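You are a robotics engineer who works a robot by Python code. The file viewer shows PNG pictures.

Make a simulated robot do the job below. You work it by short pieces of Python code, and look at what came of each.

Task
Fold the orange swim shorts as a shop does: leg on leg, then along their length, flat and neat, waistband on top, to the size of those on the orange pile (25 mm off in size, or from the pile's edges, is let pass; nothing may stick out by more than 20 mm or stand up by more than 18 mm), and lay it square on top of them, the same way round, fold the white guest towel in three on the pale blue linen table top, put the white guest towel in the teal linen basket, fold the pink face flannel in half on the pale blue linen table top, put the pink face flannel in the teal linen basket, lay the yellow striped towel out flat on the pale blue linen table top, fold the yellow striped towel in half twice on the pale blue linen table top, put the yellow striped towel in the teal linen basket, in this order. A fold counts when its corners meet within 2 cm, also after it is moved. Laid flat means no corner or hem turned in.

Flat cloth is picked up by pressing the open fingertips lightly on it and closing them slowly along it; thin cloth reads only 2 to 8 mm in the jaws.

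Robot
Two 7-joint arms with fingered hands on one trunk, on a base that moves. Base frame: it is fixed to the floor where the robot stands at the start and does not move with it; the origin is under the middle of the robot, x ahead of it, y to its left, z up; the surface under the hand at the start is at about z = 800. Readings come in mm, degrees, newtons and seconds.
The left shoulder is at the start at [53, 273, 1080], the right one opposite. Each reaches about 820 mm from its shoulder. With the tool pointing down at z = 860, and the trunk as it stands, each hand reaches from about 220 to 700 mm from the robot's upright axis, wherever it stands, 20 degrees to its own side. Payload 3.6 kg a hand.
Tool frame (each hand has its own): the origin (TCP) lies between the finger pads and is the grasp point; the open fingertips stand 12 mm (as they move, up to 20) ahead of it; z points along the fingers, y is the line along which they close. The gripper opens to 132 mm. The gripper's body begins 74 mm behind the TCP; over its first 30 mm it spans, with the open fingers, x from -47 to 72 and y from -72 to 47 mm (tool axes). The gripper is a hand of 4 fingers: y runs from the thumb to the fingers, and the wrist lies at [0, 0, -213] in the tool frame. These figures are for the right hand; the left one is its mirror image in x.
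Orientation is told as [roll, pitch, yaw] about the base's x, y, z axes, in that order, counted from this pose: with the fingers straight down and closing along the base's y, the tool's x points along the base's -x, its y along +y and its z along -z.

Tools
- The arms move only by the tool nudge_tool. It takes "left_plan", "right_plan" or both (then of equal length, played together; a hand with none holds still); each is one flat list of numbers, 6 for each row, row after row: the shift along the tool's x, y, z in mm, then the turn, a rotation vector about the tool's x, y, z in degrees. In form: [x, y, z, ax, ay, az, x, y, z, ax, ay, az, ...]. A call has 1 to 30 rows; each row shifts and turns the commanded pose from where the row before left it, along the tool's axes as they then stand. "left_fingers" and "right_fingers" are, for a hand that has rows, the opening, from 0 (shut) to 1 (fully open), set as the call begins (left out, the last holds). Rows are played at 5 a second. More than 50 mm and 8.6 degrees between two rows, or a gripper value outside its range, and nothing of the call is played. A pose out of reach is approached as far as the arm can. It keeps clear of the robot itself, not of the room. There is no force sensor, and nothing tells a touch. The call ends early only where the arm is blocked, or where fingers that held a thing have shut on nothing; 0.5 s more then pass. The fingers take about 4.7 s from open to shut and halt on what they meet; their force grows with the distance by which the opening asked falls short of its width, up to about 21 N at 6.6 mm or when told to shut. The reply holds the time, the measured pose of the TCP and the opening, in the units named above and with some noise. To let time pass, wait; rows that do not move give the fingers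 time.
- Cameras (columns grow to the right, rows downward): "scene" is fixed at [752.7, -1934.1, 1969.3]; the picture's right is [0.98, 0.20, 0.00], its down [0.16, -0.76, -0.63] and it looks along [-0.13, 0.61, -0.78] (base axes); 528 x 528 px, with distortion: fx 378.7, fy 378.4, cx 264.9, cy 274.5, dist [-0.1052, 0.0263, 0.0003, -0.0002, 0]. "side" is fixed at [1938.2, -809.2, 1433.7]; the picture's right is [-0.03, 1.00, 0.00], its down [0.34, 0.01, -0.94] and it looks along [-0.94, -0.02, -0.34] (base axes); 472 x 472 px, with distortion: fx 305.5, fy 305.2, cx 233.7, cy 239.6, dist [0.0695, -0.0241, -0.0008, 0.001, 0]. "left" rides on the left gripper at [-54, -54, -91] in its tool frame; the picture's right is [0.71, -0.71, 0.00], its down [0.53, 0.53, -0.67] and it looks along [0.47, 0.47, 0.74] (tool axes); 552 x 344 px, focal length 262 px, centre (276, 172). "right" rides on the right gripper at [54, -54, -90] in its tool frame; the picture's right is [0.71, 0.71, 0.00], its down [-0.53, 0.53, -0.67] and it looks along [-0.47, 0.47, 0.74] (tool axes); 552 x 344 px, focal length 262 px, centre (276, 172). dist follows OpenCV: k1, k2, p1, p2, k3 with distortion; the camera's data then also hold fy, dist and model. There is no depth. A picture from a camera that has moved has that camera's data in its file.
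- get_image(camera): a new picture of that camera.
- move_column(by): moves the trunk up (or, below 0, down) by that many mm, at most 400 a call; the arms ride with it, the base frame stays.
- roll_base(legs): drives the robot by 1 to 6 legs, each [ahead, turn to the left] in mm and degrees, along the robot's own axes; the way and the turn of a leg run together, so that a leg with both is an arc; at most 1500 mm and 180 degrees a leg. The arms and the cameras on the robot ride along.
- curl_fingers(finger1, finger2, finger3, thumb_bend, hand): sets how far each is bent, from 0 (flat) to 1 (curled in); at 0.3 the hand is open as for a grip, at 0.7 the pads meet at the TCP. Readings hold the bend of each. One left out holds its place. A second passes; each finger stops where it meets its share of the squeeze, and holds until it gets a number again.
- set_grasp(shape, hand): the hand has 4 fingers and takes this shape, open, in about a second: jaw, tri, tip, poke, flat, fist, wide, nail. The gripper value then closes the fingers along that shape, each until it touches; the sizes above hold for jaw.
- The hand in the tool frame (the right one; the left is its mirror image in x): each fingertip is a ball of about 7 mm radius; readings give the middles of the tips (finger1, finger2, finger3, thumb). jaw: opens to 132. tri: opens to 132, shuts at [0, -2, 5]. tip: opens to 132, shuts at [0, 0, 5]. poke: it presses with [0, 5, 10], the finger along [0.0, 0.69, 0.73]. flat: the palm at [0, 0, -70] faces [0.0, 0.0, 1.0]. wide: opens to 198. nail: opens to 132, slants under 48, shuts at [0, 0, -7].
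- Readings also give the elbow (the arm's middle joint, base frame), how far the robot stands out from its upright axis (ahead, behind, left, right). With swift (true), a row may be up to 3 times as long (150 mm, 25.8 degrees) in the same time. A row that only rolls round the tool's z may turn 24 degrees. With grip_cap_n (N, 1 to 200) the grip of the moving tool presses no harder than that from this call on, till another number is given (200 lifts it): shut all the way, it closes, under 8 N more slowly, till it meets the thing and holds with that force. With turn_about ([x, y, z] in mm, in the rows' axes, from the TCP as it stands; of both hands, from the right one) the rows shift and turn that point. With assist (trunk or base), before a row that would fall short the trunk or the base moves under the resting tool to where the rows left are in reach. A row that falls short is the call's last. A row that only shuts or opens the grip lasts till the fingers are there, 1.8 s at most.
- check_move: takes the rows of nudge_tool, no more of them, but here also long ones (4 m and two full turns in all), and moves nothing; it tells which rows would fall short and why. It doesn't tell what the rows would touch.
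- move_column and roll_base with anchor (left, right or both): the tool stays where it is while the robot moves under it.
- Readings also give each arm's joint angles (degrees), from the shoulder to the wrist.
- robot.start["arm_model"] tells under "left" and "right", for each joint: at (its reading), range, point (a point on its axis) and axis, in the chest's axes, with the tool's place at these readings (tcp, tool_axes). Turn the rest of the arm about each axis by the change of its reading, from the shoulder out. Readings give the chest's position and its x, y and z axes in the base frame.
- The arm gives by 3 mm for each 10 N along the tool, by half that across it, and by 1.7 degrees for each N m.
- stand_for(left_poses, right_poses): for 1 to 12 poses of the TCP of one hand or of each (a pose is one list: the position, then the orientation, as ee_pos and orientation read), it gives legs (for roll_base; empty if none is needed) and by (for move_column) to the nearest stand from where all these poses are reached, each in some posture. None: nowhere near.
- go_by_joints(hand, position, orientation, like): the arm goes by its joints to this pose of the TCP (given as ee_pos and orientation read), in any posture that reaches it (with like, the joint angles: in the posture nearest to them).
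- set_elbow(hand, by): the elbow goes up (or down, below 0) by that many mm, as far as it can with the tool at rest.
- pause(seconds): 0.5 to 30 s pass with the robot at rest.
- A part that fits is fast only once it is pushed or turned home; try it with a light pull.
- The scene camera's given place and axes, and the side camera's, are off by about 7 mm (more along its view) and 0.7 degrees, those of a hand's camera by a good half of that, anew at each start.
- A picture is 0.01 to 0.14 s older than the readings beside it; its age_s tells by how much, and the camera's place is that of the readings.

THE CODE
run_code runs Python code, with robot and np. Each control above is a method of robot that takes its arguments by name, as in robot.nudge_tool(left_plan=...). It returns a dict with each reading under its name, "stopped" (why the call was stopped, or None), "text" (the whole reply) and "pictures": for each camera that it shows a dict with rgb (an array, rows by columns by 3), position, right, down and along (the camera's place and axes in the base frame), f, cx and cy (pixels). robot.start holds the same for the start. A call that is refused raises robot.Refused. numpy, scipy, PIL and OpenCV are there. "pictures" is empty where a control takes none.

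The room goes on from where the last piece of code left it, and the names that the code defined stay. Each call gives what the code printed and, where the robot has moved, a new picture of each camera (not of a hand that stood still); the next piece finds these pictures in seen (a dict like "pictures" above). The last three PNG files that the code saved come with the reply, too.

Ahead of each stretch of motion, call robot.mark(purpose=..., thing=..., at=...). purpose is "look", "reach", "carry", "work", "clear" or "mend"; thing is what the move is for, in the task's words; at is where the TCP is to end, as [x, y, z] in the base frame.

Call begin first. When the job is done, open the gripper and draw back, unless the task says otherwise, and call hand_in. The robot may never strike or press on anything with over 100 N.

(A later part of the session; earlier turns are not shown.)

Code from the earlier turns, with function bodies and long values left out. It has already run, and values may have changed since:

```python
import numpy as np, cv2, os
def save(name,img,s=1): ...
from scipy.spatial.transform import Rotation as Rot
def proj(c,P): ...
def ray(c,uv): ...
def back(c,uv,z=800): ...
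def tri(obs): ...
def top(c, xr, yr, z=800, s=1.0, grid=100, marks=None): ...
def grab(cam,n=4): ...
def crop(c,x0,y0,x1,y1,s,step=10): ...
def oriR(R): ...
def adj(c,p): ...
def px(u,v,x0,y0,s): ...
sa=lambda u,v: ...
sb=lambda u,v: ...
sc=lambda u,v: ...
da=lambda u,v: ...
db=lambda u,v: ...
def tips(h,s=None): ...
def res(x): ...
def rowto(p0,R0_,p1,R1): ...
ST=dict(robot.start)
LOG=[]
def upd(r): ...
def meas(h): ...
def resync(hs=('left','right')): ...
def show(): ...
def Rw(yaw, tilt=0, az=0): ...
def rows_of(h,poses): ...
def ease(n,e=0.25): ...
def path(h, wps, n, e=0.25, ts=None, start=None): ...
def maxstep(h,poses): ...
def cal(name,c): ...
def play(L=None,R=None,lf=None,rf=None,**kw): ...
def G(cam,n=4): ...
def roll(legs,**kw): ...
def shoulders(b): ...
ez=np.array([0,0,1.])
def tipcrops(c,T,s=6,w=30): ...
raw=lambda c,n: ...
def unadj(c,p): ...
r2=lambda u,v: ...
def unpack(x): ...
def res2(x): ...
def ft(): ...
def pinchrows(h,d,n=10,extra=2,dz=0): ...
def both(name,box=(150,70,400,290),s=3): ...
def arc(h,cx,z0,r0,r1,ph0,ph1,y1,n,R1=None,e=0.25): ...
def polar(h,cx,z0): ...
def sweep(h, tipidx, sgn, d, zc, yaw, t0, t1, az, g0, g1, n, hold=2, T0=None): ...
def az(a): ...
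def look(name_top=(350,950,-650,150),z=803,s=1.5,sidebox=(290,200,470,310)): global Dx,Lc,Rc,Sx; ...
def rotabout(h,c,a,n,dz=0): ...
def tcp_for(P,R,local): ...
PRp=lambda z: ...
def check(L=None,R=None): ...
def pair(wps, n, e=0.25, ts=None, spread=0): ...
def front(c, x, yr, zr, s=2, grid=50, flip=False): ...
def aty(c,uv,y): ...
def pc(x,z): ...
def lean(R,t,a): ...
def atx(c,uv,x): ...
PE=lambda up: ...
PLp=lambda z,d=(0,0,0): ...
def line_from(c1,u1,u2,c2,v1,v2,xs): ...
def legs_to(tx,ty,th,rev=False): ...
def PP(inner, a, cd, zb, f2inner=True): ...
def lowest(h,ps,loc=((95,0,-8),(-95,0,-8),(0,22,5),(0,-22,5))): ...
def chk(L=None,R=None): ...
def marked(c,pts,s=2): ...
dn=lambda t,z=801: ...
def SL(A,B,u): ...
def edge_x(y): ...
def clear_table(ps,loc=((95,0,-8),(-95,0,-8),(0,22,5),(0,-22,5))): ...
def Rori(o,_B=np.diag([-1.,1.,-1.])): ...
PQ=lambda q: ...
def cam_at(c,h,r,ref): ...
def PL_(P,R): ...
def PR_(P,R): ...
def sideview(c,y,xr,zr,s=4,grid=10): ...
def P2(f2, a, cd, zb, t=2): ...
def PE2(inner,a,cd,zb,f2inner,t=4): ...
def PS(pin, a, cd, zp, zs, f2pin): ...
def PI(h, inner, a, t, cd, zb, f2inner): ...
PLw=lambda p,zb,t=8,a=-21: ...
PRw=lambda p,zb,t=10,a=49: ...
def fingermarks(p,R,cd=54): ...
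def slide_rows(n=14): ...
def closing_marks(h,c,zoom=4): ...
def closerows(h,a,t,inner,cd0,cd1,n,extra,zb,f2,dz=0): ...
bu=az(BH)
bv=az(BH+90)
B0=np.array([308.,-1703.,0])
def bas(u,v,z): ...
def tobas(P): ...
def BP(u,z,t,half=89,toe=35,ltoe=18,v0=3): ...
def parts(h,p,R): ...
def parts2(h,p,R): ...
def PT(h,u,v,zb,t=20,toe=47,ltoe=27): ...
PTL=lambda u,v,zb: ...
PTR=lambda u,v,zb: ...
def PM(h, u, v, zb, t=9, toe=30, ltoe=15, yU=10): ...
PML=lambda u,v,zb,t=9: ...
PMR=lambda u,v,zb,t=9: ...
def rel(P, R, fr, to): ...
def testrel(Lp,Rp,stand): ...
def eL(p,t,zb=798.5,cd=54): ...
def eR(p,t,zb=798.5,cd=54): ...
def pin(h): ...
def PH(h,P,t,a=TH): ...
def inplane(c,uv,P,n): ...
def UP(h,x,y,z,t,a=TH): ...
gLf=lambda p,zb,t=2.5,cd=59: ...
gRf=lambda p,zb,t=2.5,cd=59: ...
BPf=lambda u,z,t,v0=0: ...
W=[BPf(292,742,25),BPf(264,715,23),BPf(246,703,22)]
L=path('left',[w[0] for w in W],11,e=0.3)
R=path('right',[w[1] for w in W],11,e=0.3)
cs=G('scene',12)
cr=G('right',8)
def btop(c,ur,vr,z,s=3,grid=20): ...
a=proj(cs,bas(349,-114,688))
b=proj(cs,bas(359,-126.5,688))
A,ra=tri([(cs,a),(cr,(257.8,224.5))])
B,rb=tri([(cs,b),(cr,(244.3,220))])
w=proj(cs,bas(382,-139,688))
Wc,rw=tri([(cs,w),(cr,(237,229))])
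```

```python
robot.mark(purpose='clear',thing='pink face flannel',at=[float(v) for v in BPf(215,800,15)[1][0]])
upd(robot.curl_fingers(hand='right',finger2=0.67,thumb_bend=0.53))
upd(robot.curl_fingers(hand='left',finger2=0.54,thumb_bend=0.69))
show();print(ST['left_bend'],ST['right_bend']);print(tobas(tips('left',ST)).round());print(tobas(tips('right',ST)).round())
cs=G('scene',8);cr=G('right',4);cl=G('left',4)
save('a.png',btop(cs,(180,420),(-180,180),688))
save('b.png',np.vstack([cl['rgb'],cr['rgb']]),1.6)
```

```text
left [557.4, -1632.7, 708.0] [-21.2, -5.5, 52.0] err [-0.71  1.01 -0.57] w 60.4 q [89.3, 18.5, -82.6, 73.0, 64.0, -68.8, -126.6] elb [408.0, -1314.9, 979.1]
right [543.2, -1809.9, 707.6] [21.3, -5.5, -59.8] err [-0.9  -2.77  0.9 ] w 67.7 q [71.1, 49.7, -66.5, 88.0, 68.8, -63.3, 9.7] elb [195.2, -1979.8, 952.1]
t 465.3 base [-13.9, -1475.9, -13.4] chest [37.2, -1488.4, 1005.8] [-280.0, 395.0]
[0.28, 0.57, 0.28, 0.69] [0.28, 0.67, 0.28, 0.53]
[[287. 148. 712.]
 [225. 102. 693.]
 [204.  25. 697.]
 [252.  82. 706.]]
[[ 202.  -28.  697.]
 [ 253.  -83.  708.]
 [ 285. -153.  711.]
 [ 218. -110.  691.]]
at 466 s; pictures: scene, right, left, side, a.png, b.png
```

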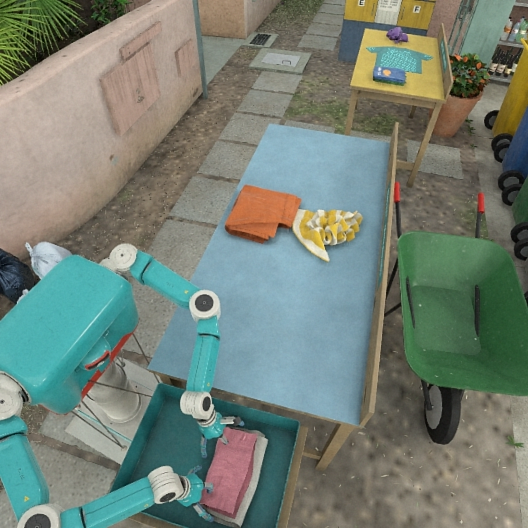

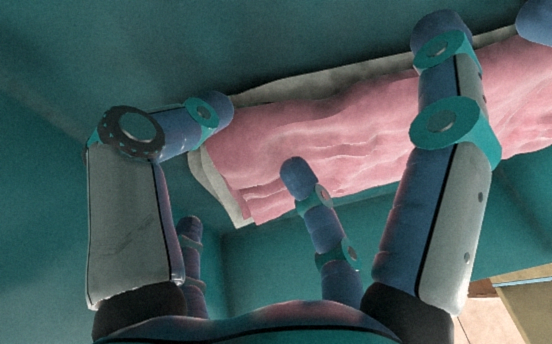

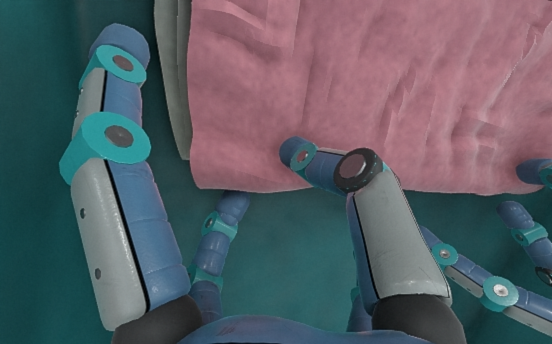

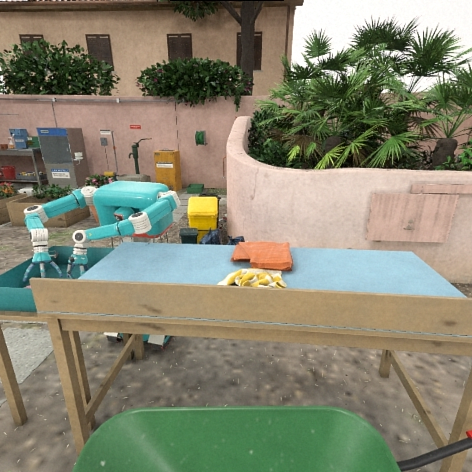

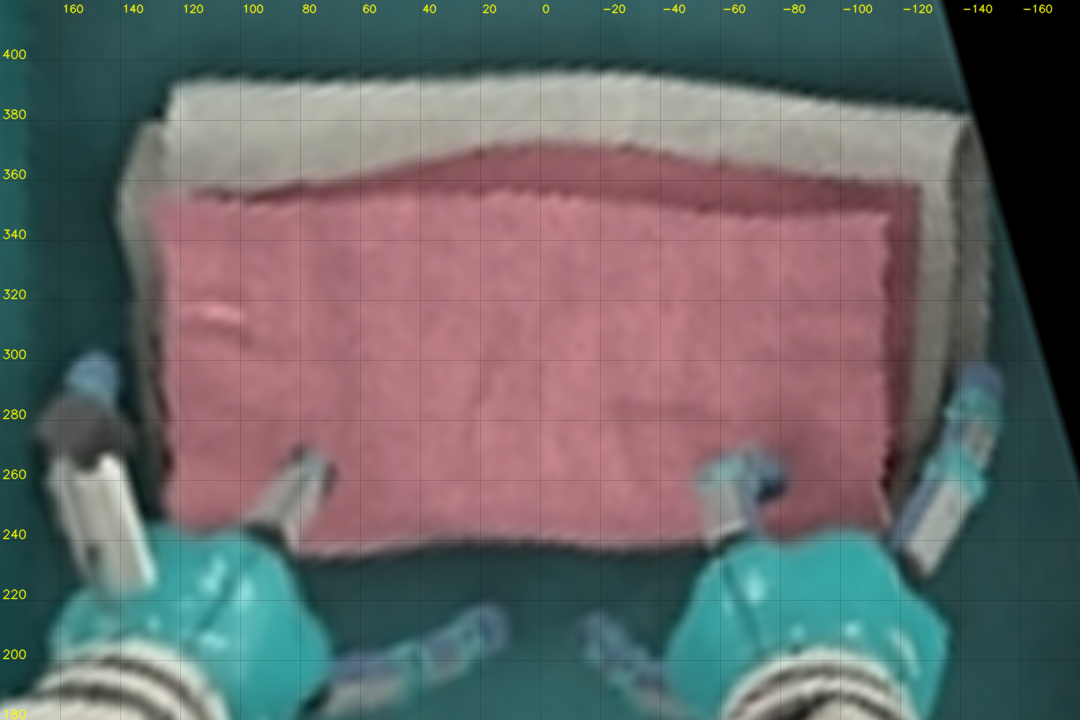

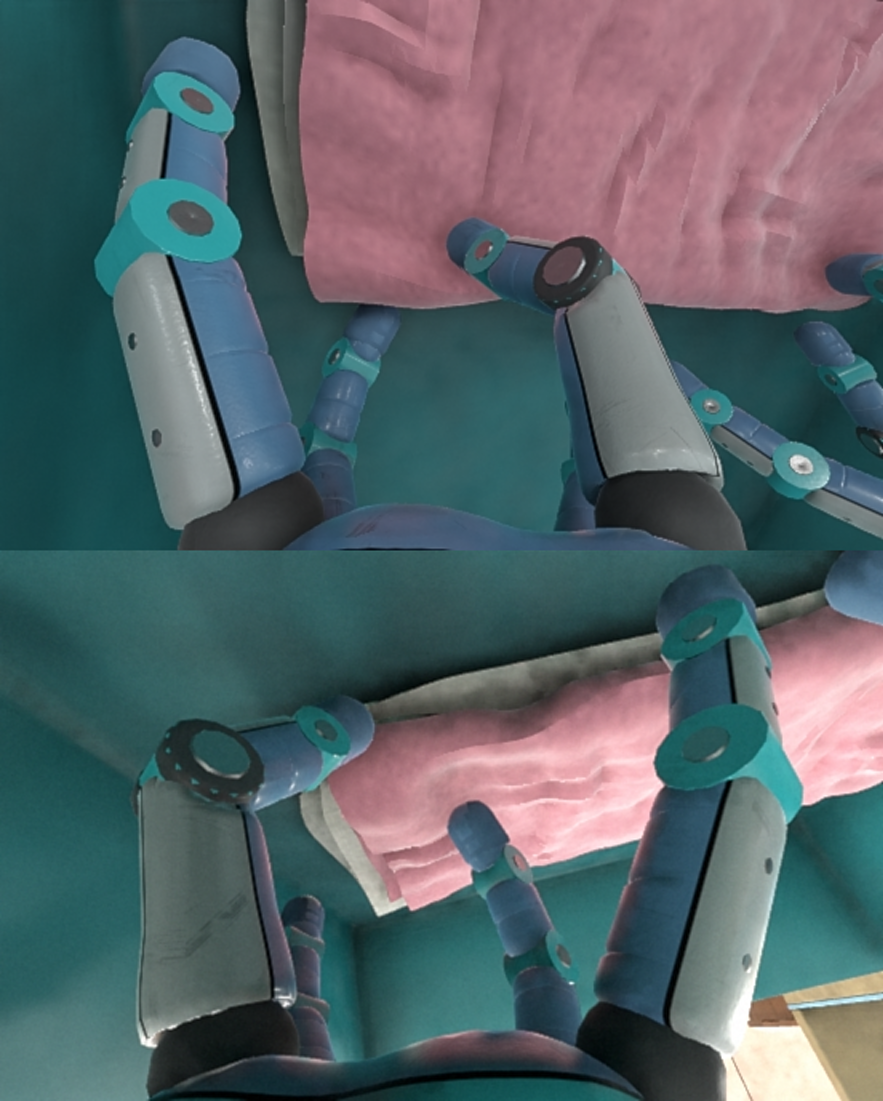

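```python
W=[BPf(230,708,22),BPf(222,745,19),BPf(250,850,8)]
L=path('left',[w[0] for w in W],11,e=0.3,ts=[3,5.5,11]);R=path('right',[w[1] for w in W],11,e=0.3,ts=[3,5.5,11])
if check(L,R):
    play(L,R);show()
    cs=G('scene',8);cr=G('right',6);cl=G('left',6)
    save('a.png',btop(cs,(180,420),(-180,180),688))
    save('b.png',np.vstack([cl['rgb'],cr['rgb']]),1.6)
    save('c.png',np.vstack([btop(cl,(200,420),(-180,180),690,2.5),btop(cr,(200,420),(-180,180),690,2.5)]))
```

```text
left n 11 max step 25.1 2.4
right n 11 max step 25.2 2.4
every row is in reach
left [562.7, -1633.4, 854.4] [-7.3, -2.3, 51.2] err [-0.67  1.14 -1.29] w 60.4 q [102.4, 16.4, -70.0, 56.2, 85.1, -89.7, -144.9] elb [397.1, -1347.1, 1054.1]
right [548.3, -1809.7, 855.2] [7.5, -2.2, -59.2] err [-0.76 -2.58  0.69] w 67.7 q [90.0, 46.4, -63.6, 75.2, 86.6, -90.1, 2.7] elb [234.0, -1944.1, 1038.0]
t 468.3 base [-13.9, -1475.9, -13.4] chest [37.3, -1488.3, 1005.4] [-280.0, 395.0]
at 468 s; pictures: scene, right, left, side, a.png, b.png, c.png
```

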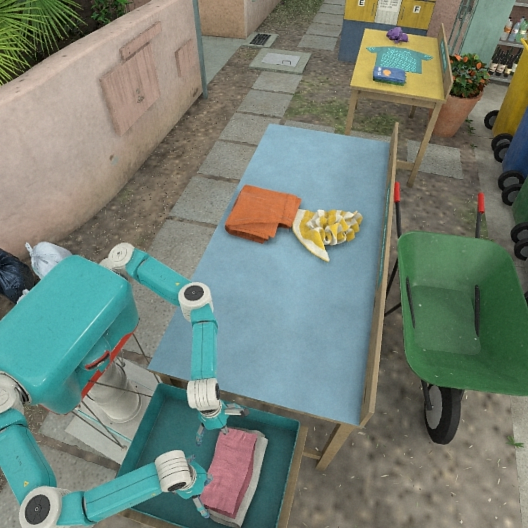

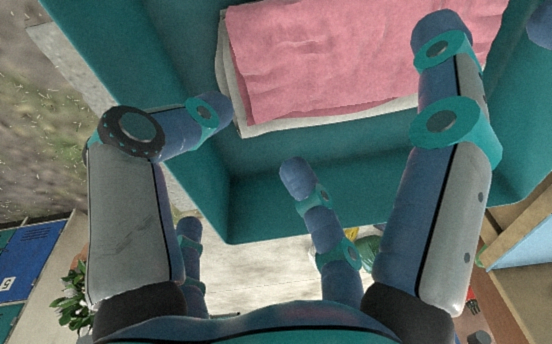

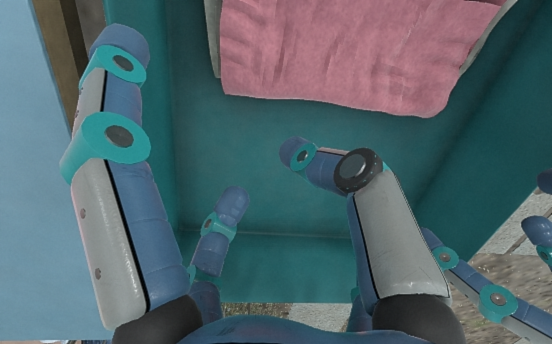

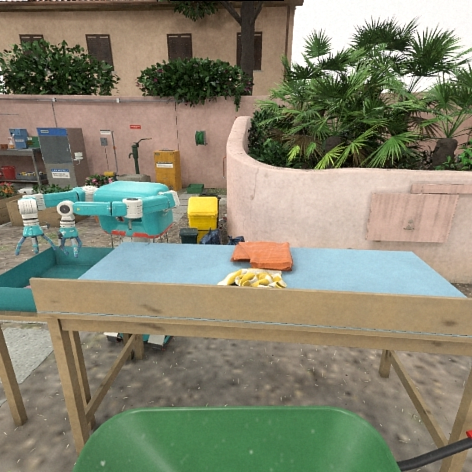

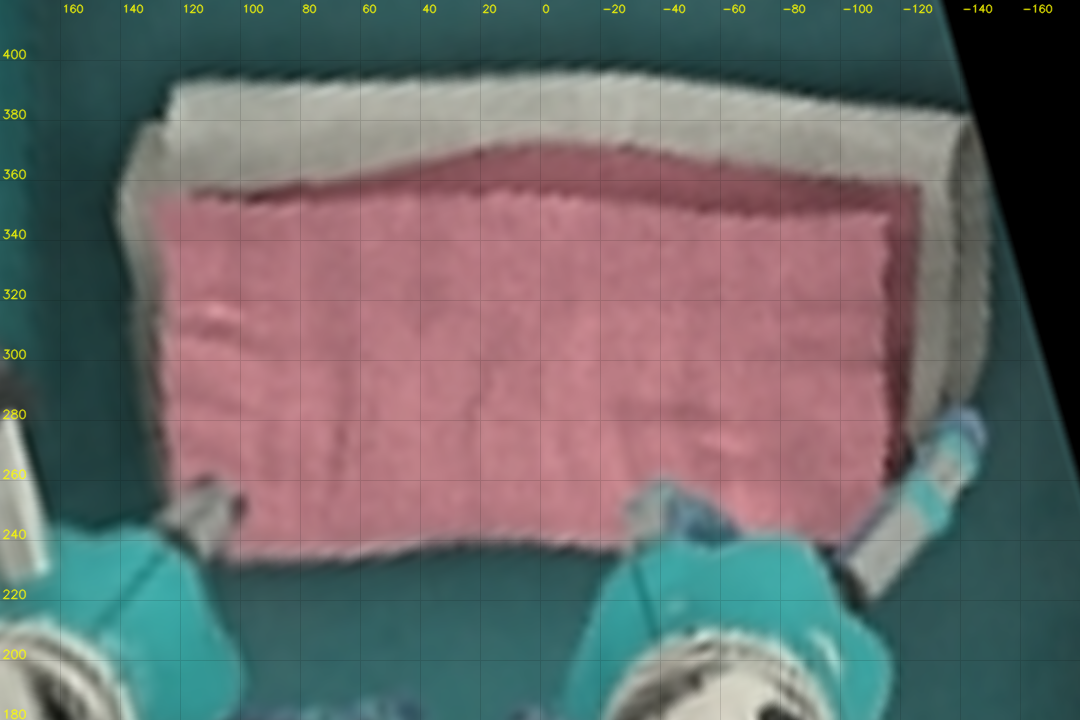

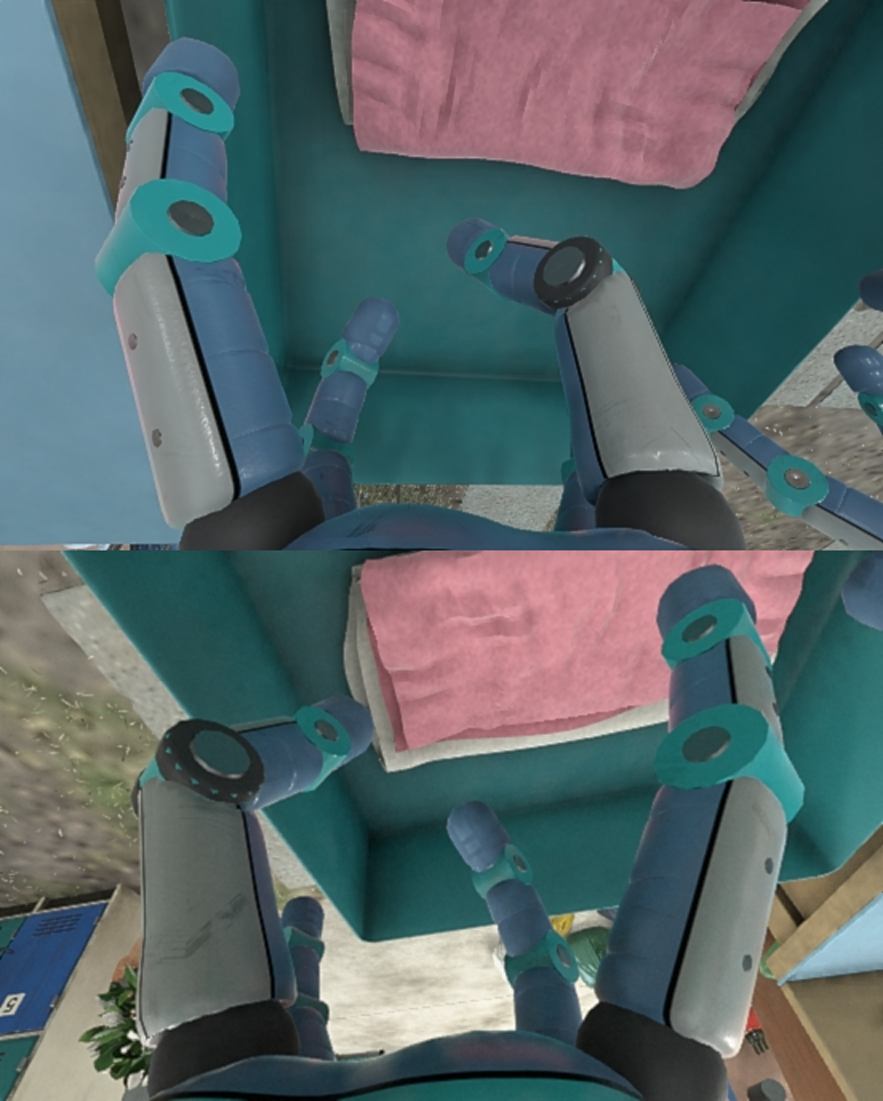

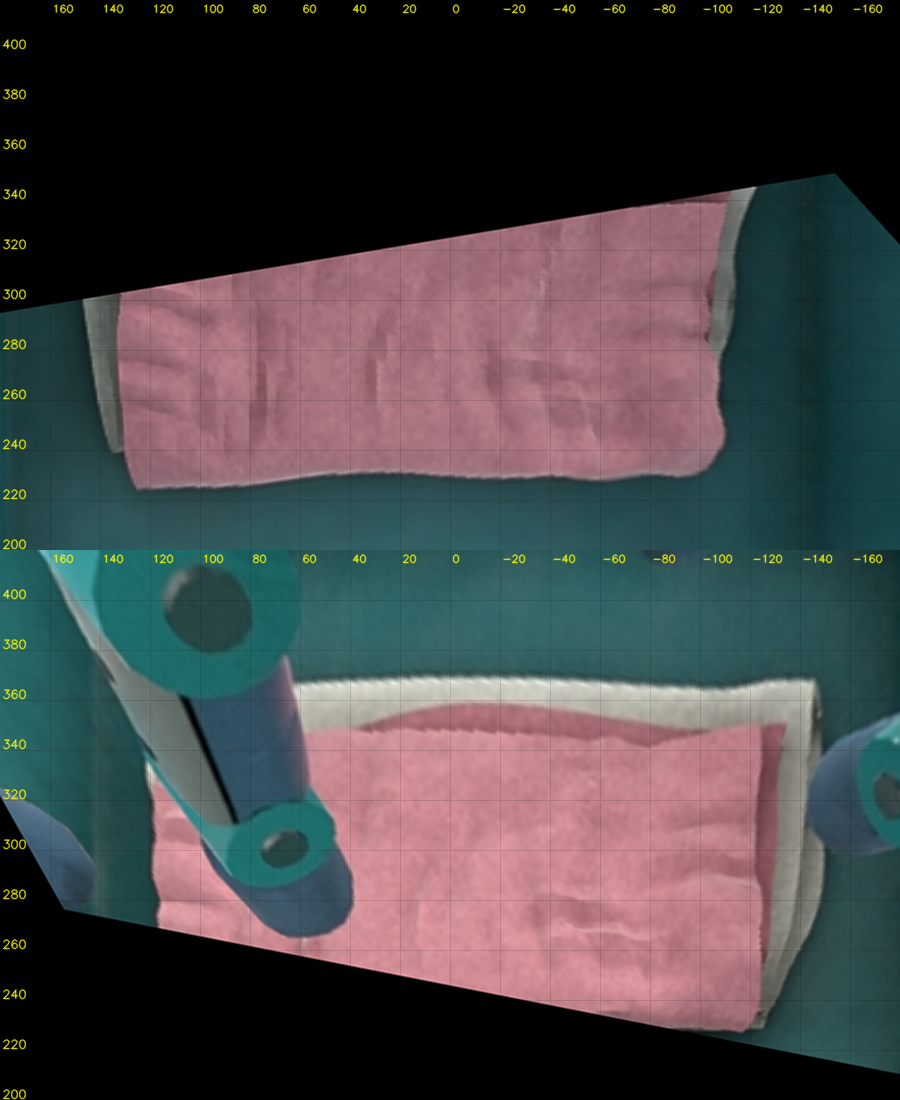

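```python
A,ra=tri([(cs,proj(cs,bas(350,-116,688))),(cr,proj(cr,bas(350,-124,690)))]);B,rb=tri([(cs,proj(cs,bas(360,-127,688))),(cr,proj(cr,bas(351,-134.5,690)))])
print(tobas(A),ra,tobas(B),rb,np.linalg.norm(A-B))
cs=G('scene',24);cd_=G('side',24)
save('a.png',crop(cs,280,195,375,275,11,10))
save('b.png',crop(cd_,210,255,300,300,12,10))
save('c.png',top(cs,(560,1040),(-1000,-480),805,2,50))
print(sorted(set(tuple(np.round(l['robot x, y, heading'])) for l in LOG if 'robot x, y, heading' in l)))
print([k for k in ST.keys()])
```

```text
[ 349.34 -119.95  692.35] [3.8, 3.8] [ 358.09 -131.41  682.98] [4.9, 4.9] 17.191702369351418
[(np.float64(-207.0), np.float64(-1576.0), np.float64(5.0)), (np.float64(-124.0), np.float64(-1482.0), np.float64(4.0)), (np.float64(-57.0), np.float64(-1001.0), np.float64(-3.0)), (np.float64(-52.0), np.float64(-1759.0), np.float64(-6.0)), (np.float64(-51.0), np.float64(-994.0), np.float64(-4.0)), (np.float64(-50.0), np.float64(-228.0), np.float64(-6.0)), (np.float64(-37.0), np.float64(-650.0), np.float64(-2.0)), (np.float64(-18.0), np.float64(-1470.0), np.float64(1.0)), (np.float64(-14.0), np.float64(-1476.0), np.float64(-13.0)), (np.float64(-14.0), np.float64(-1474.0), np.float64(5.0)), (np.float64(42.0), np.float64(-652.0), np.float64(-1.0)), (np.float64(100.0), np.float64(-1007.0), np.float64(-2.0)), (np.float64(109.0), np.float64(-236.0), np.float64(6.0)), (np.float64(110.0), np.float64(-1015.0), np.float64(-5.0))]
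['stopped', 'text', 't', 'left_ee_pos', 'left_orientation', 'left_gripper_width', 'left_shape', 'left_bend', 'left_fingertips', 'left_joint angles', 'left_elbow', 'right_ee_pos', 'right_orientation', 'right_gripper_width', 'right_shape', 'right_bend', 'right_fingertips', 'right_joint angles', 'right_elbow', 'trunk travel left (down, up)', 'robot x, y, heading', 'stands out', 'chest position', 'chest axes', 'pictures', 'arm_model', "left joints allow a turn about the tool's z of", "right joints allow a turn about the tool's z of", 'stopped in row 14 (left hand)', 'stopped in leg 1', 'left hand out of reach, approached as far as the arm can', 'stopped in row 6 (right hand)', 'taken']
at 468 s; pictures: a.png, b.png, c.png
```

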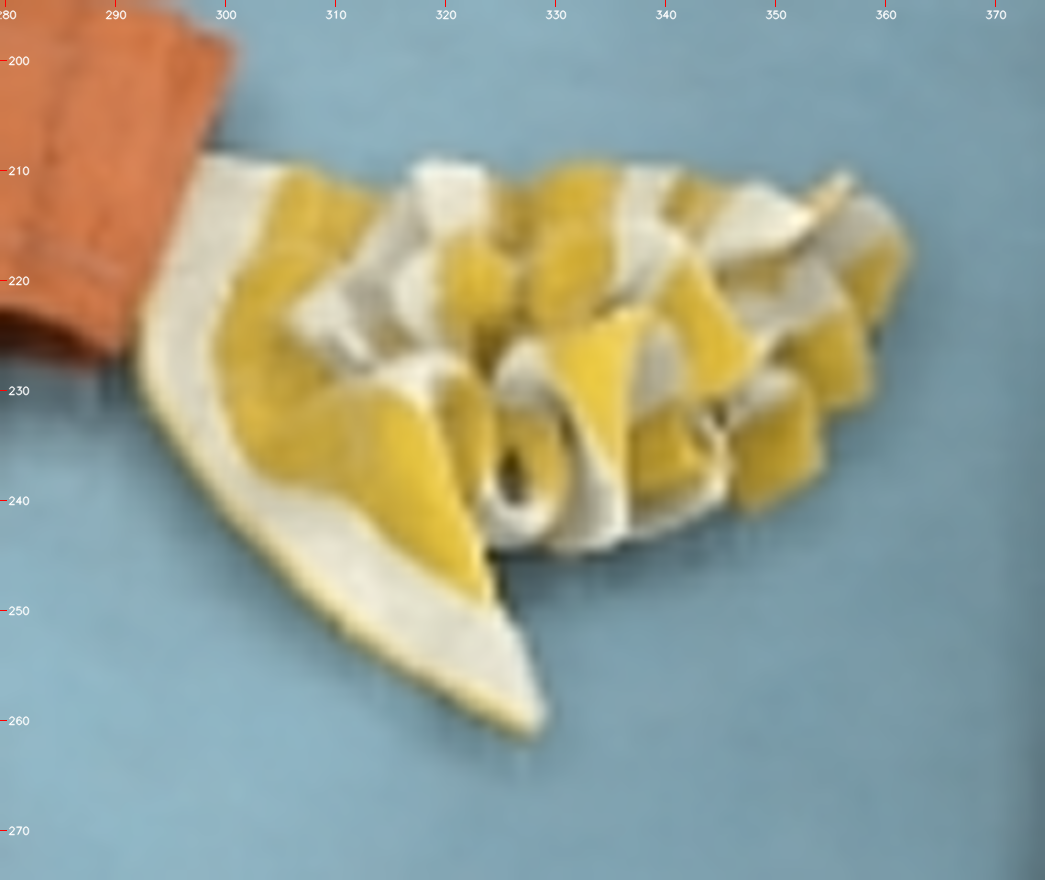

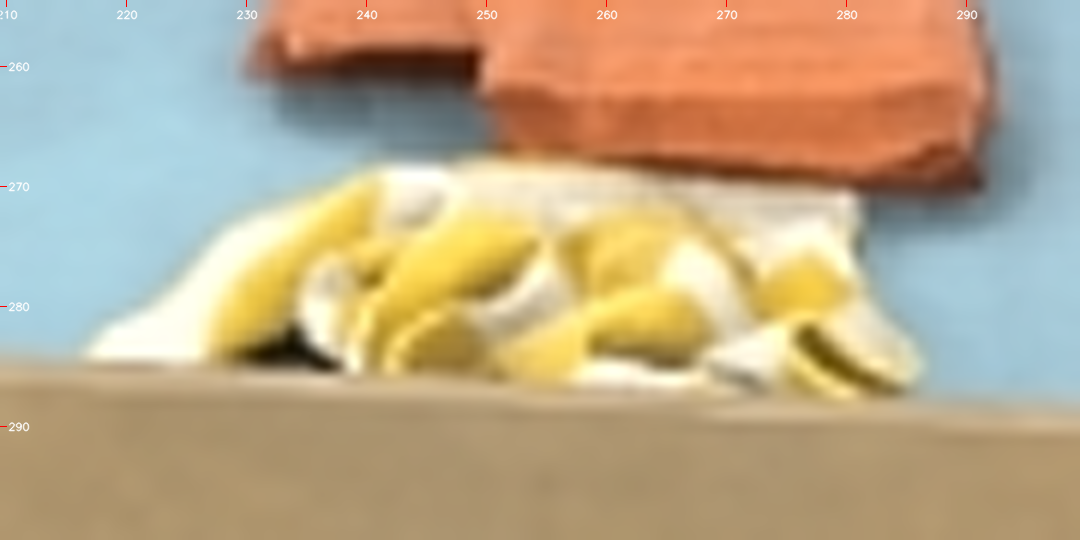

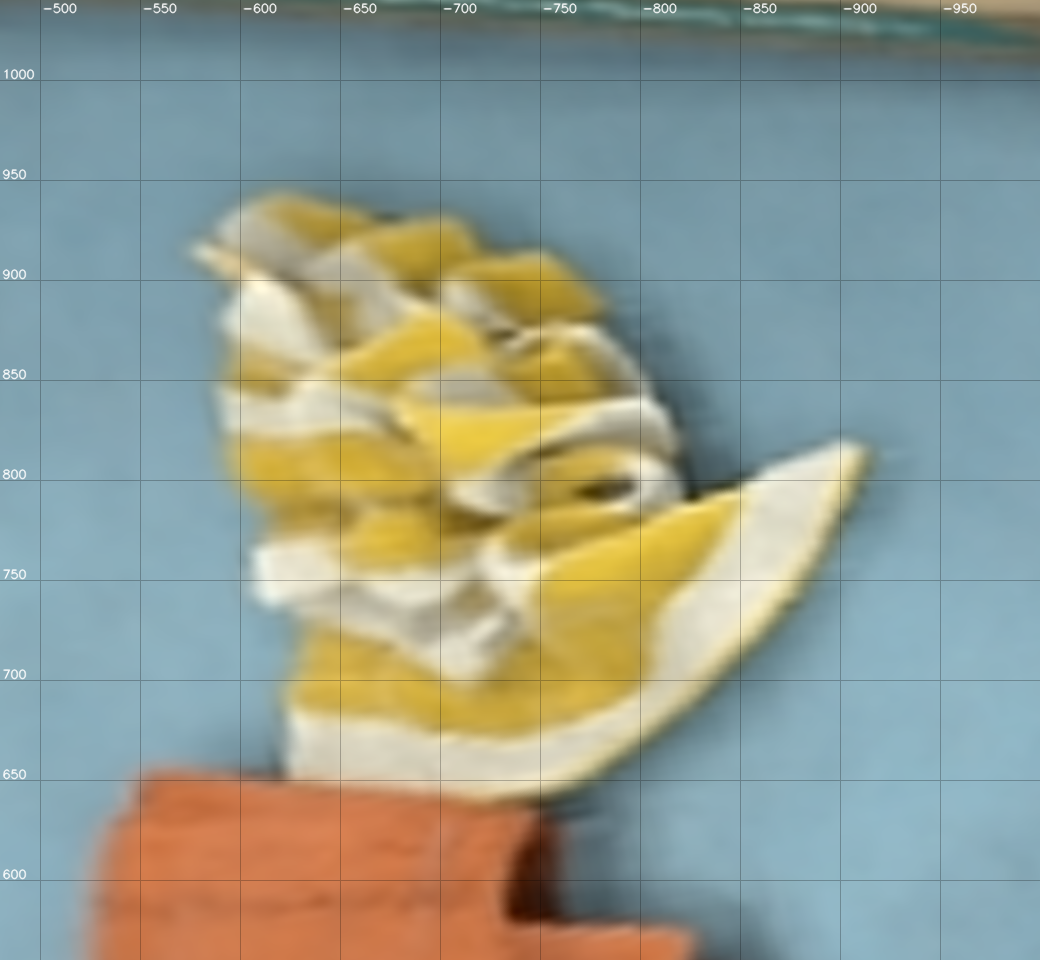

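```python
def cam_at(c,pnow,Rnow,p,R):
    Q=R@Rnow.T;d=dict(c)
    d['position']=p+Q@(np.array(c['position'])-pnow)
    for k in('right','down','along'):d[k]=Q@np.array(c[k])
    return d
pn,Rn=meas('right')
c_low=cam_at(cr,pn,Rn,np.array([543.1,-1810.0,707.3]),Rori([21.3,-5.5,-59.9]))
save('a.png',crop(cr,225,95,285,145,16,5))
uA=proj(cr,bas(350,-124,690));uB=proj(cr,bas(351,-134.5,690));print(uA,uB)
A,ra=tri([(c_low,(257.8,224.5)),(cr,uA)]);B,rb=tri([(c_low,(244.3,220)),(cr,uB)])
print(tobas(A),ra,tobas(B),rb,np.linalg.norm(A-B))
save('b.png',crop(cs,220,500,250,528,28,5))
print(proj(cs,bas(350,-116,688)),proj(cs,bas(360,-127,688)))
print(ST['stands out'])
```

```text
[255.31 123.75] [246.81 126.  ]
[ 342.65 -121.2   699.63] [1.1, 1.1] [ 350.79 -133.36  690.43] [1.0, 1.0] 17.285737172652976
[232.68 513.8 ] [234.77 518.82]
[690.0, 260.0, 350.0, 460.0]
at 468 s; pictures: a.png, b.png
```

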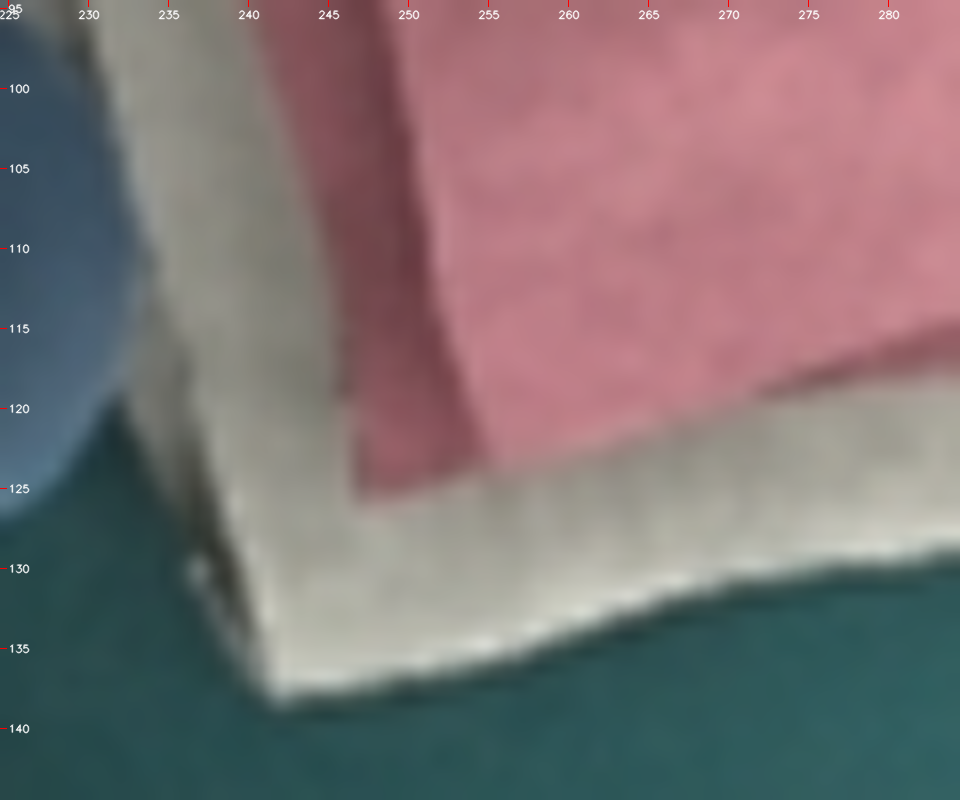

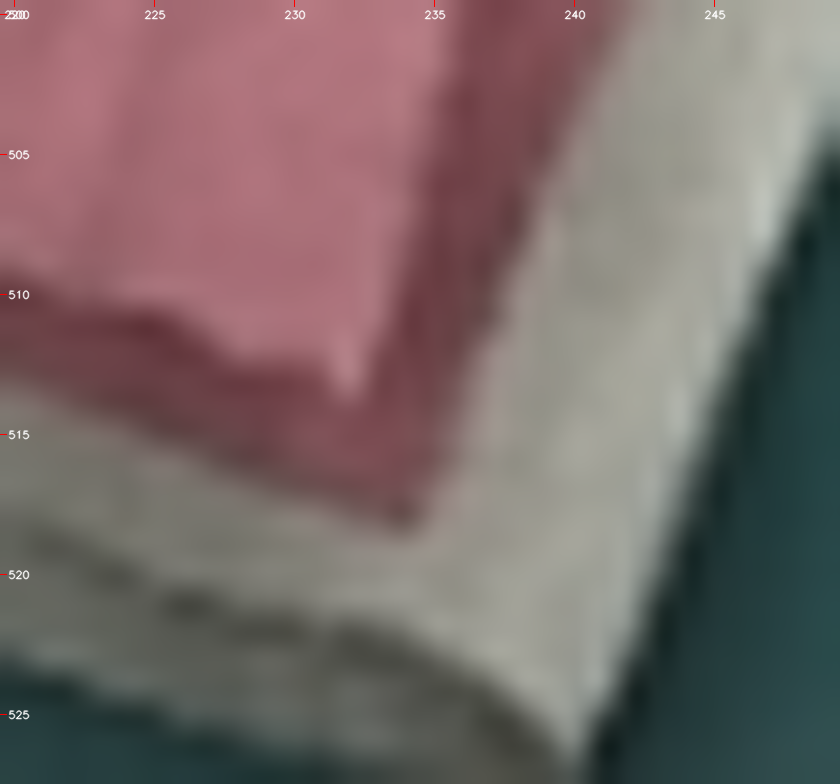

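```python
for i,l in enumerate(LOG):
    if l.get('stopped'):print(i,l['t'],l['stopped'],l.get('robot x, y, heading'))
prev=None
for i,l in enumerate(LOG):
    b=l.get('robot x, y, heading')
    if b is not None and (prev is None or np.abs(np.array(b)-prev).max()>3):
        print(i,l['t'],LOG[i-1]['t'] if i else 0,b,l['chest position'],l['trunk travel left (down, up)'],l['stands out']);prev=np.array(b)
save('a.png',crop(cs,0,240,190,480,4.5,20))
save('b.png',crop(cd_,60,170,220,360,5.5,20))
print(ST['chest axes'])
```

```text
56 194.2 stopped in row 14 (left hand): the held thing left the tool; the commanded pose is now the measured one [99.7, -1007.2, -2.5]
57 196.6 stopped in leg 1: the held thing left the tool; the commanded pose is now the measured one [99.7, -1007.2, -2.5]
80 262.5 stopped in row 6 (right hand): the held thing left the tool; the commanded pose is now the measured one [-57.0, -1000.8, -2.7]
0 8.9 0 [-49.9, -227.8, -5.5] [-31.7, -230.4, 1053.9] [-326.0, 350.0] [500.0, 260.0, 340.0, 610.0]
10 35.8 31.4 [109.0, -235.9, 6.2] [157.1, -227.9, 1051.0] [-326.0, 350.0] [490.0, 260.0, 520.0, 530.0]
33 112.7 103.4 [-36.6, -649.5, -1.5] [-33.4, -651.0, 1184.9] [-456.0, 219.0] [530.0, 260.0, 410.0, 430.0]
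34 119.2 112.7 [41.8, -652.2, -1.4] [85.6, -654.7, 1182.0] [-456.0, 219.0] [540.0, 260.0, 430.0, 440.0]
51 180.7 170.7 [99.8, -1007.3, -2.5] [122.5, -1018.1, 1181.6] [-456.0, 219.0] [600.0, 260.0, 350.0, 590.0]
59 202.7 198.7 [-57.1, -1000.9, -2.7] [-45.8, -1006.5, 1182.5] [-455.0, 220.0] [460.0, 260.0, 600.0, 490.0]
85 272.3 270.3 [109.9, -1015.1, -5.3] [140.9, -1021.1, 1181.1] [-456.0, 220.0] [640.0, 260.0, 360.0, 410.0]
97 303.0 300.8 [-51.1, -994.0, -4.0] [-47.4, -1006.1, 1184.0] [-457.0, 219.0] [400.0, 260.0, 410.0, 490.0]
105 333.8 321.2 [-52.5, -1759.2, -5.7] [-13.2, -1765.5, 1181.7] [-456.0, 220.0] [480.0, 260.0, 460.0, 540.0]
132 396.2 388.0 [-207.0, -1576.5, 4.7] [-179.7, -1576.3, 1010.2] [-282.0, 394.0] [720.0, 260.0, 380.0, 360.0]
133 401.3 396.2 [-13.8, -1473.6, 4.6] [40.4, -1468.2, 1007.4] [-282.0, 393.0] [720.0, 250.0, 420.0, 350.0]
138 412.9 411.1 [-124.4, -1482.3, 4.4] [-100.6, -1480.0, 1010.5] [-282.0, 394.0] [720.0, 260.0, 360.0, 350.0]
144 429.6 427.8 [-18.2, -1470.4, 1.2] [37.5, -1470.5, 1006.7] [-282.0, 394.0] [540.0, 260.0, 550.0, 360.0]
152 451.2 447.8 [-13.9, -1475.9, -13.4] [37.4, -1488.2, 1005.5] [-280.0, 395.0] [600.0, 260.0, 520.0, 360.0]
[[0.9621, -0.2325, -0.1425], [0.2348, 0.972, -0.0005], [0.1387, -0.033, 0.9898]]
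at 468 s; pictures: a.png, b.png
```

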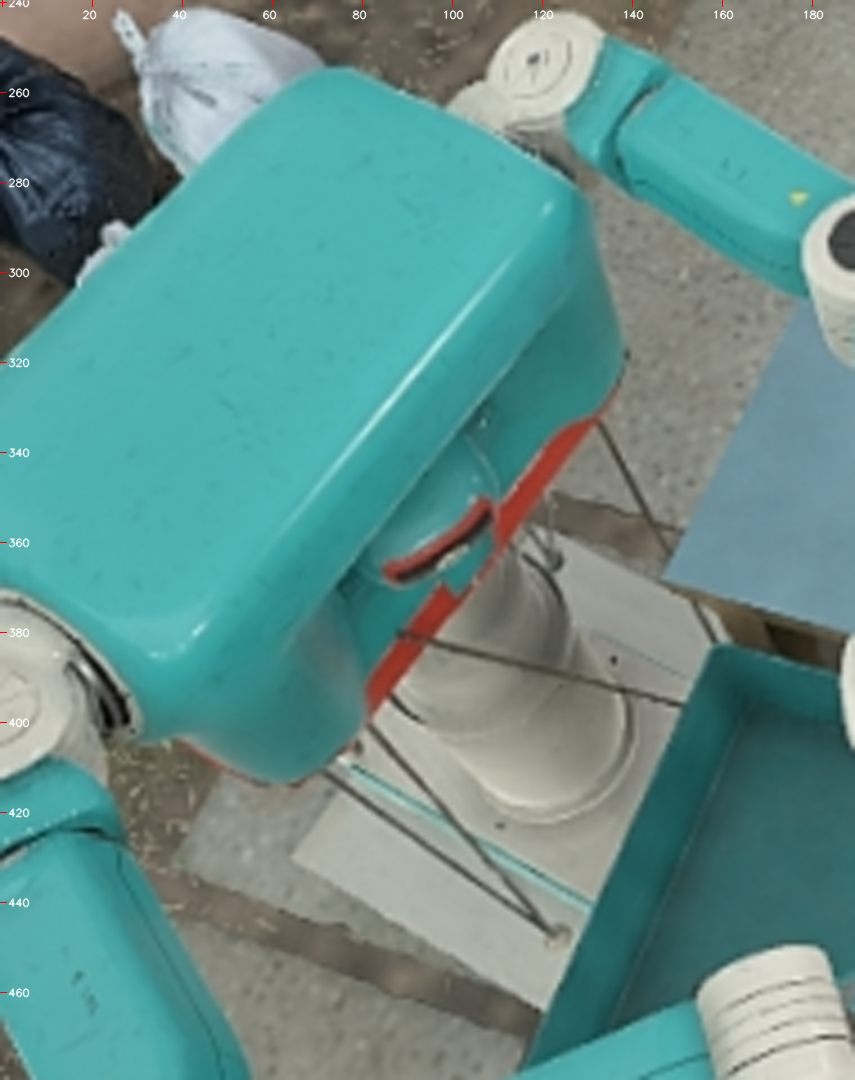

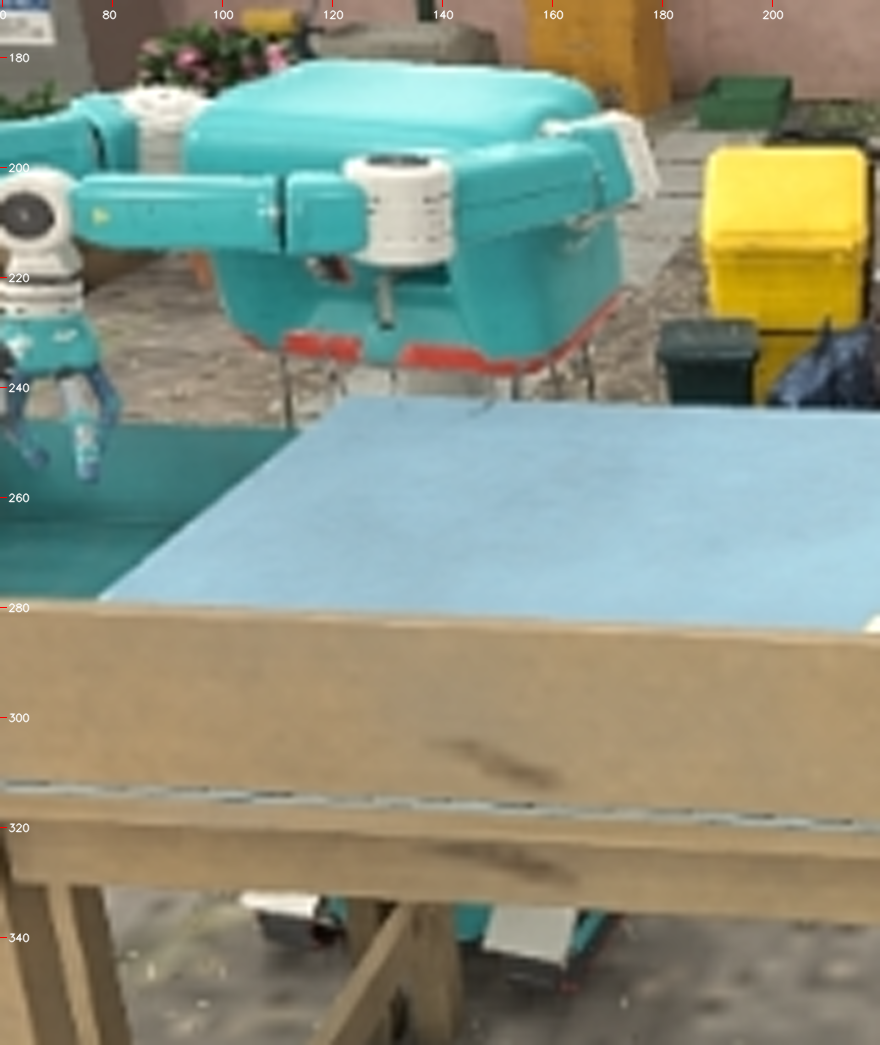

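```python
bx,by,bh=ST['robot x, y, heading']
def torob(P):
    d=np.asarray(P,float)-np.array([bx,by,0]);return Rot.from_euler('z',-bh,degrees=True).apply(d)
for nm,a,b in (('left stay top',(132.5,334),(153,237)),('right stay top',(82,401),(111.5,233)),('mid rod top',(88.5,380),(129.5,228.5)),('chest bottom left',(137,327),(158,236)),('chest bottom right',(66,413),(105,231))):
    X,r=tri([(cs,a),(cd_,b)]);print(nm,torob(X).round(),r)
for z in (150,200,250):print(z,torob(back(cs,(123,447),z)).round(),torob(back(cs,(159,382),z)).round(),torob(back(cs,(151,396),z)).round())
for z in (500,600,700,800):print(z,torob(back(cs,(151,396),z)).round())
print(edge_x(-1000),edge_x(-1100),edge_x(-1200))
```

```text
left stay top [137. 149. 772.] [10.7, 10.7]
right stay top [ 144. -134.  778.] [6.4, 6.4]
mid rod top [102. -53. 788.] [28.8, 28.8]
chest bottom left [136. 180. 778.] [13.9, 13.9]
chest bottom right [ 128. -191.  782.] [4.5, 4.5]
150 [  99. -156.  150.] [ 71. 185. 150.] [ 76. 106. 150.]
200 [ 119. -159.  200.] [ 92. 173. 200.] [ 97.  96. 200.]
250 [ 140. -162.  250.] [114. 160. 250.] [119.  86. 250.]
500 [225.  34. 500.]
600 [268.  14. 600.]
700 [311.  -7. 700.]
800 [354. -28. 800.]
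304.6793988728867 298.29242329367565 291.90544771446463
at 468 s; pictures: none, as the robot has not moved
```

```python
def simlegs(start,legs):
    x,y,h=start;out=[]
    for d,t in legs:
        if abs(t)<1e-6:c=d
        else:c=d*np.sin(np.radians(t)/2)/(np.radians(t)/2)
        x+=c*np.cos(np.radians(h+t/2));y+=c*np.sin(np.radians(h+t/2));h+=t;out.append((round(x),round(y),round(h,1)))
    return out
legs=[[-150,88],[400,0]];print(simlegs(ST['robot x, y, heading'],legs))
robot.mark(purpose='reach',thing='yellow striped towel',at=[776.,-876.,812.])
upd(robot.move_column(by=85));resync()
roll(legs);show()
```

```text
[(-131, -1545, 74.6), (-24, -1159, 74.6)]
left [199.0, -596.8, 940.8] [-7.5, -2.5, 138.8] err [0. 0. 0.] w 60.4 q [91.5, 5.5, -43.4, 38.9, 58.4, -97.2, -160.6] elb [-67.1, -776.9, 1093.1]
right [375.3, -618.2, 941.1] [7.9, -2.2, 28.5] err [0. 0. 0.] w 67.7 q [80.9, 29.3, -42.0, 56.3, 64.8, -100.8, -9.0] elb [434.0, -911.8, 1073.8]
t 476.8 base [17.1, -1167.8, 74.1] chest [39.2, -1161.4, 1090.3] [-365.0, 311.0]
at 477 s; pictures: scene, right, left, side
```

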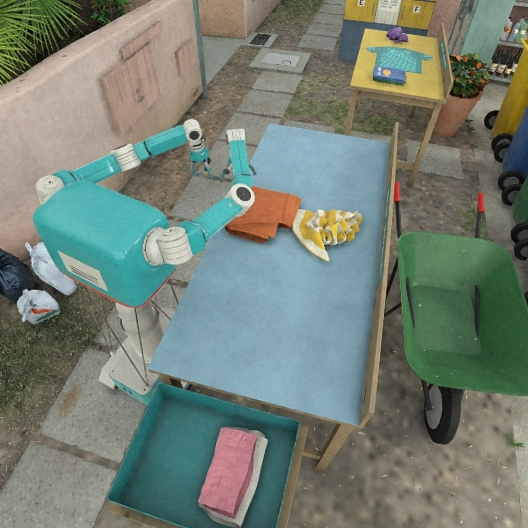

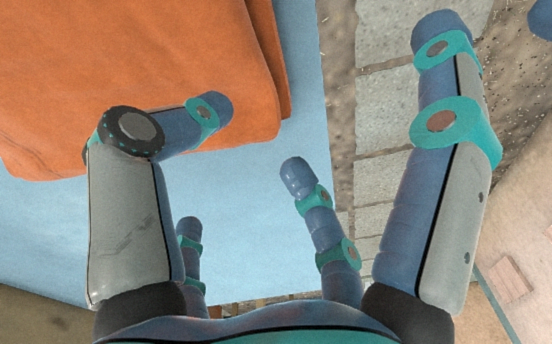

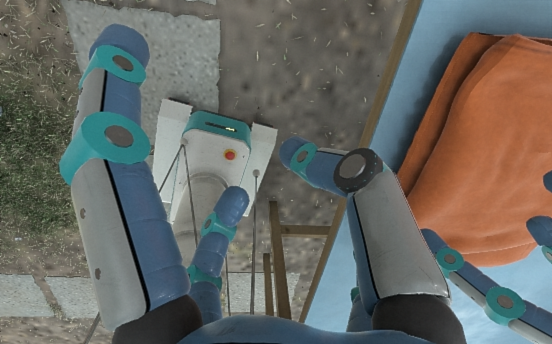

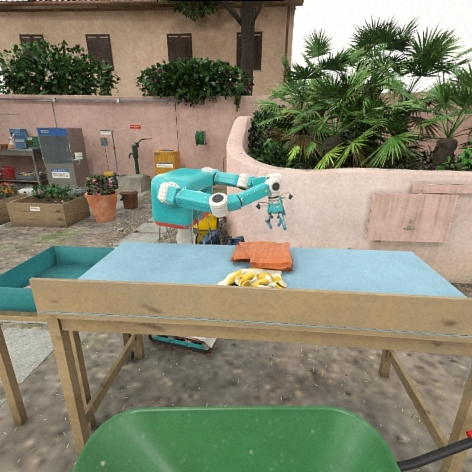

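```python
cur=tuple(ST['robot x, y, heading'])
pg=PI('right',(783,-863),62,6,59,800,True)
print(pg[0])
def testR(h,poses,stand):
    P=[rel(p,R,stand,cur) for p,R in poses]
    t=robot.check_move(**{h+'_plan':rows_of(h,P)})['text'].split('\n');print(stand,[x[:260] for x in t if 'fingertips' not in x][:3])
for stand in ((78,-965,30),(80,-930,30),(80,-930,25),(80,-980,35)):
    testR('right',[(pg[0]+ez*100-az(30)*40,pg[1]),pg,(pg[0]+az(62)*22,pg[1])],stand)
```

```text
[ 768.98 -889.37  808.89]
(78, -965, 30) ['every row is in reach']
(80, -930, 30) ['every row is in reach']
(80, -930, 25) ['every row is in reach']
(80, -980, 35) ['every row is in reach']
at 477 s; pictures: scene, side
```

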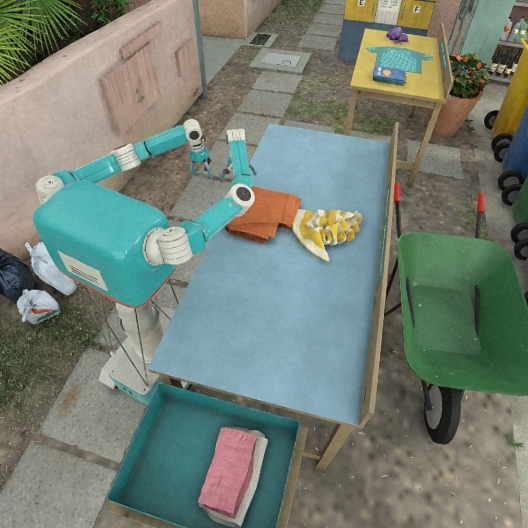

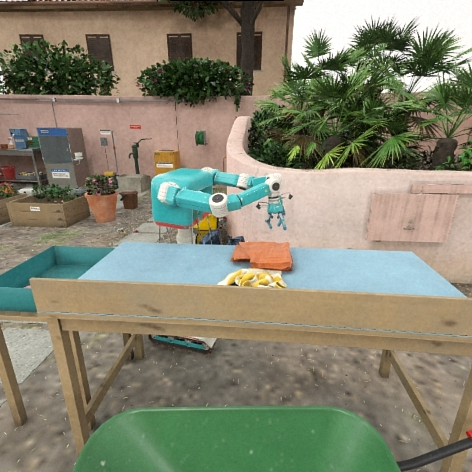

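```python
roll([[190,0],[20,-43]]);show()
cs=G('scene',8);cr=G('right',6);cl=G('left',6)
save('b.png',np.vstack([cl['rgb'],cr['rgb']]),1.6)
save('c.png',np.hstack([top(cl,(560,1000),(-960,-520),805,1.5,50),top(cr,(560,1000),(-960,-520),805,1.5,50)]))
```

```text
left [583.7, -639.0, 940.2] [-7.5, -2.6, 95.8] err [0. 0. 0.] w 60.4 q [90.4, 6.6, -43.5, 43.4, 58.2, -98.7, -158.1] elb [263.2, -582.1, 1089.1]
right [698.3, -775.9, 940.8] [7.9, -2.2, -14.6] err [0. 0. 0.] w 67.7 q [80.0, 30.6, -41.4, 59.9, 65.1, -101.8, -7.3] elb [540.9, -1038.0, 1071.0]
t 481.0 base [62.4, -935.6, 31.1] chest [86.9, -937.3, 1090.7] [-365.0, 311.0]
at 481 s; pictures: scene, right, left, side, b.png, c.png
```

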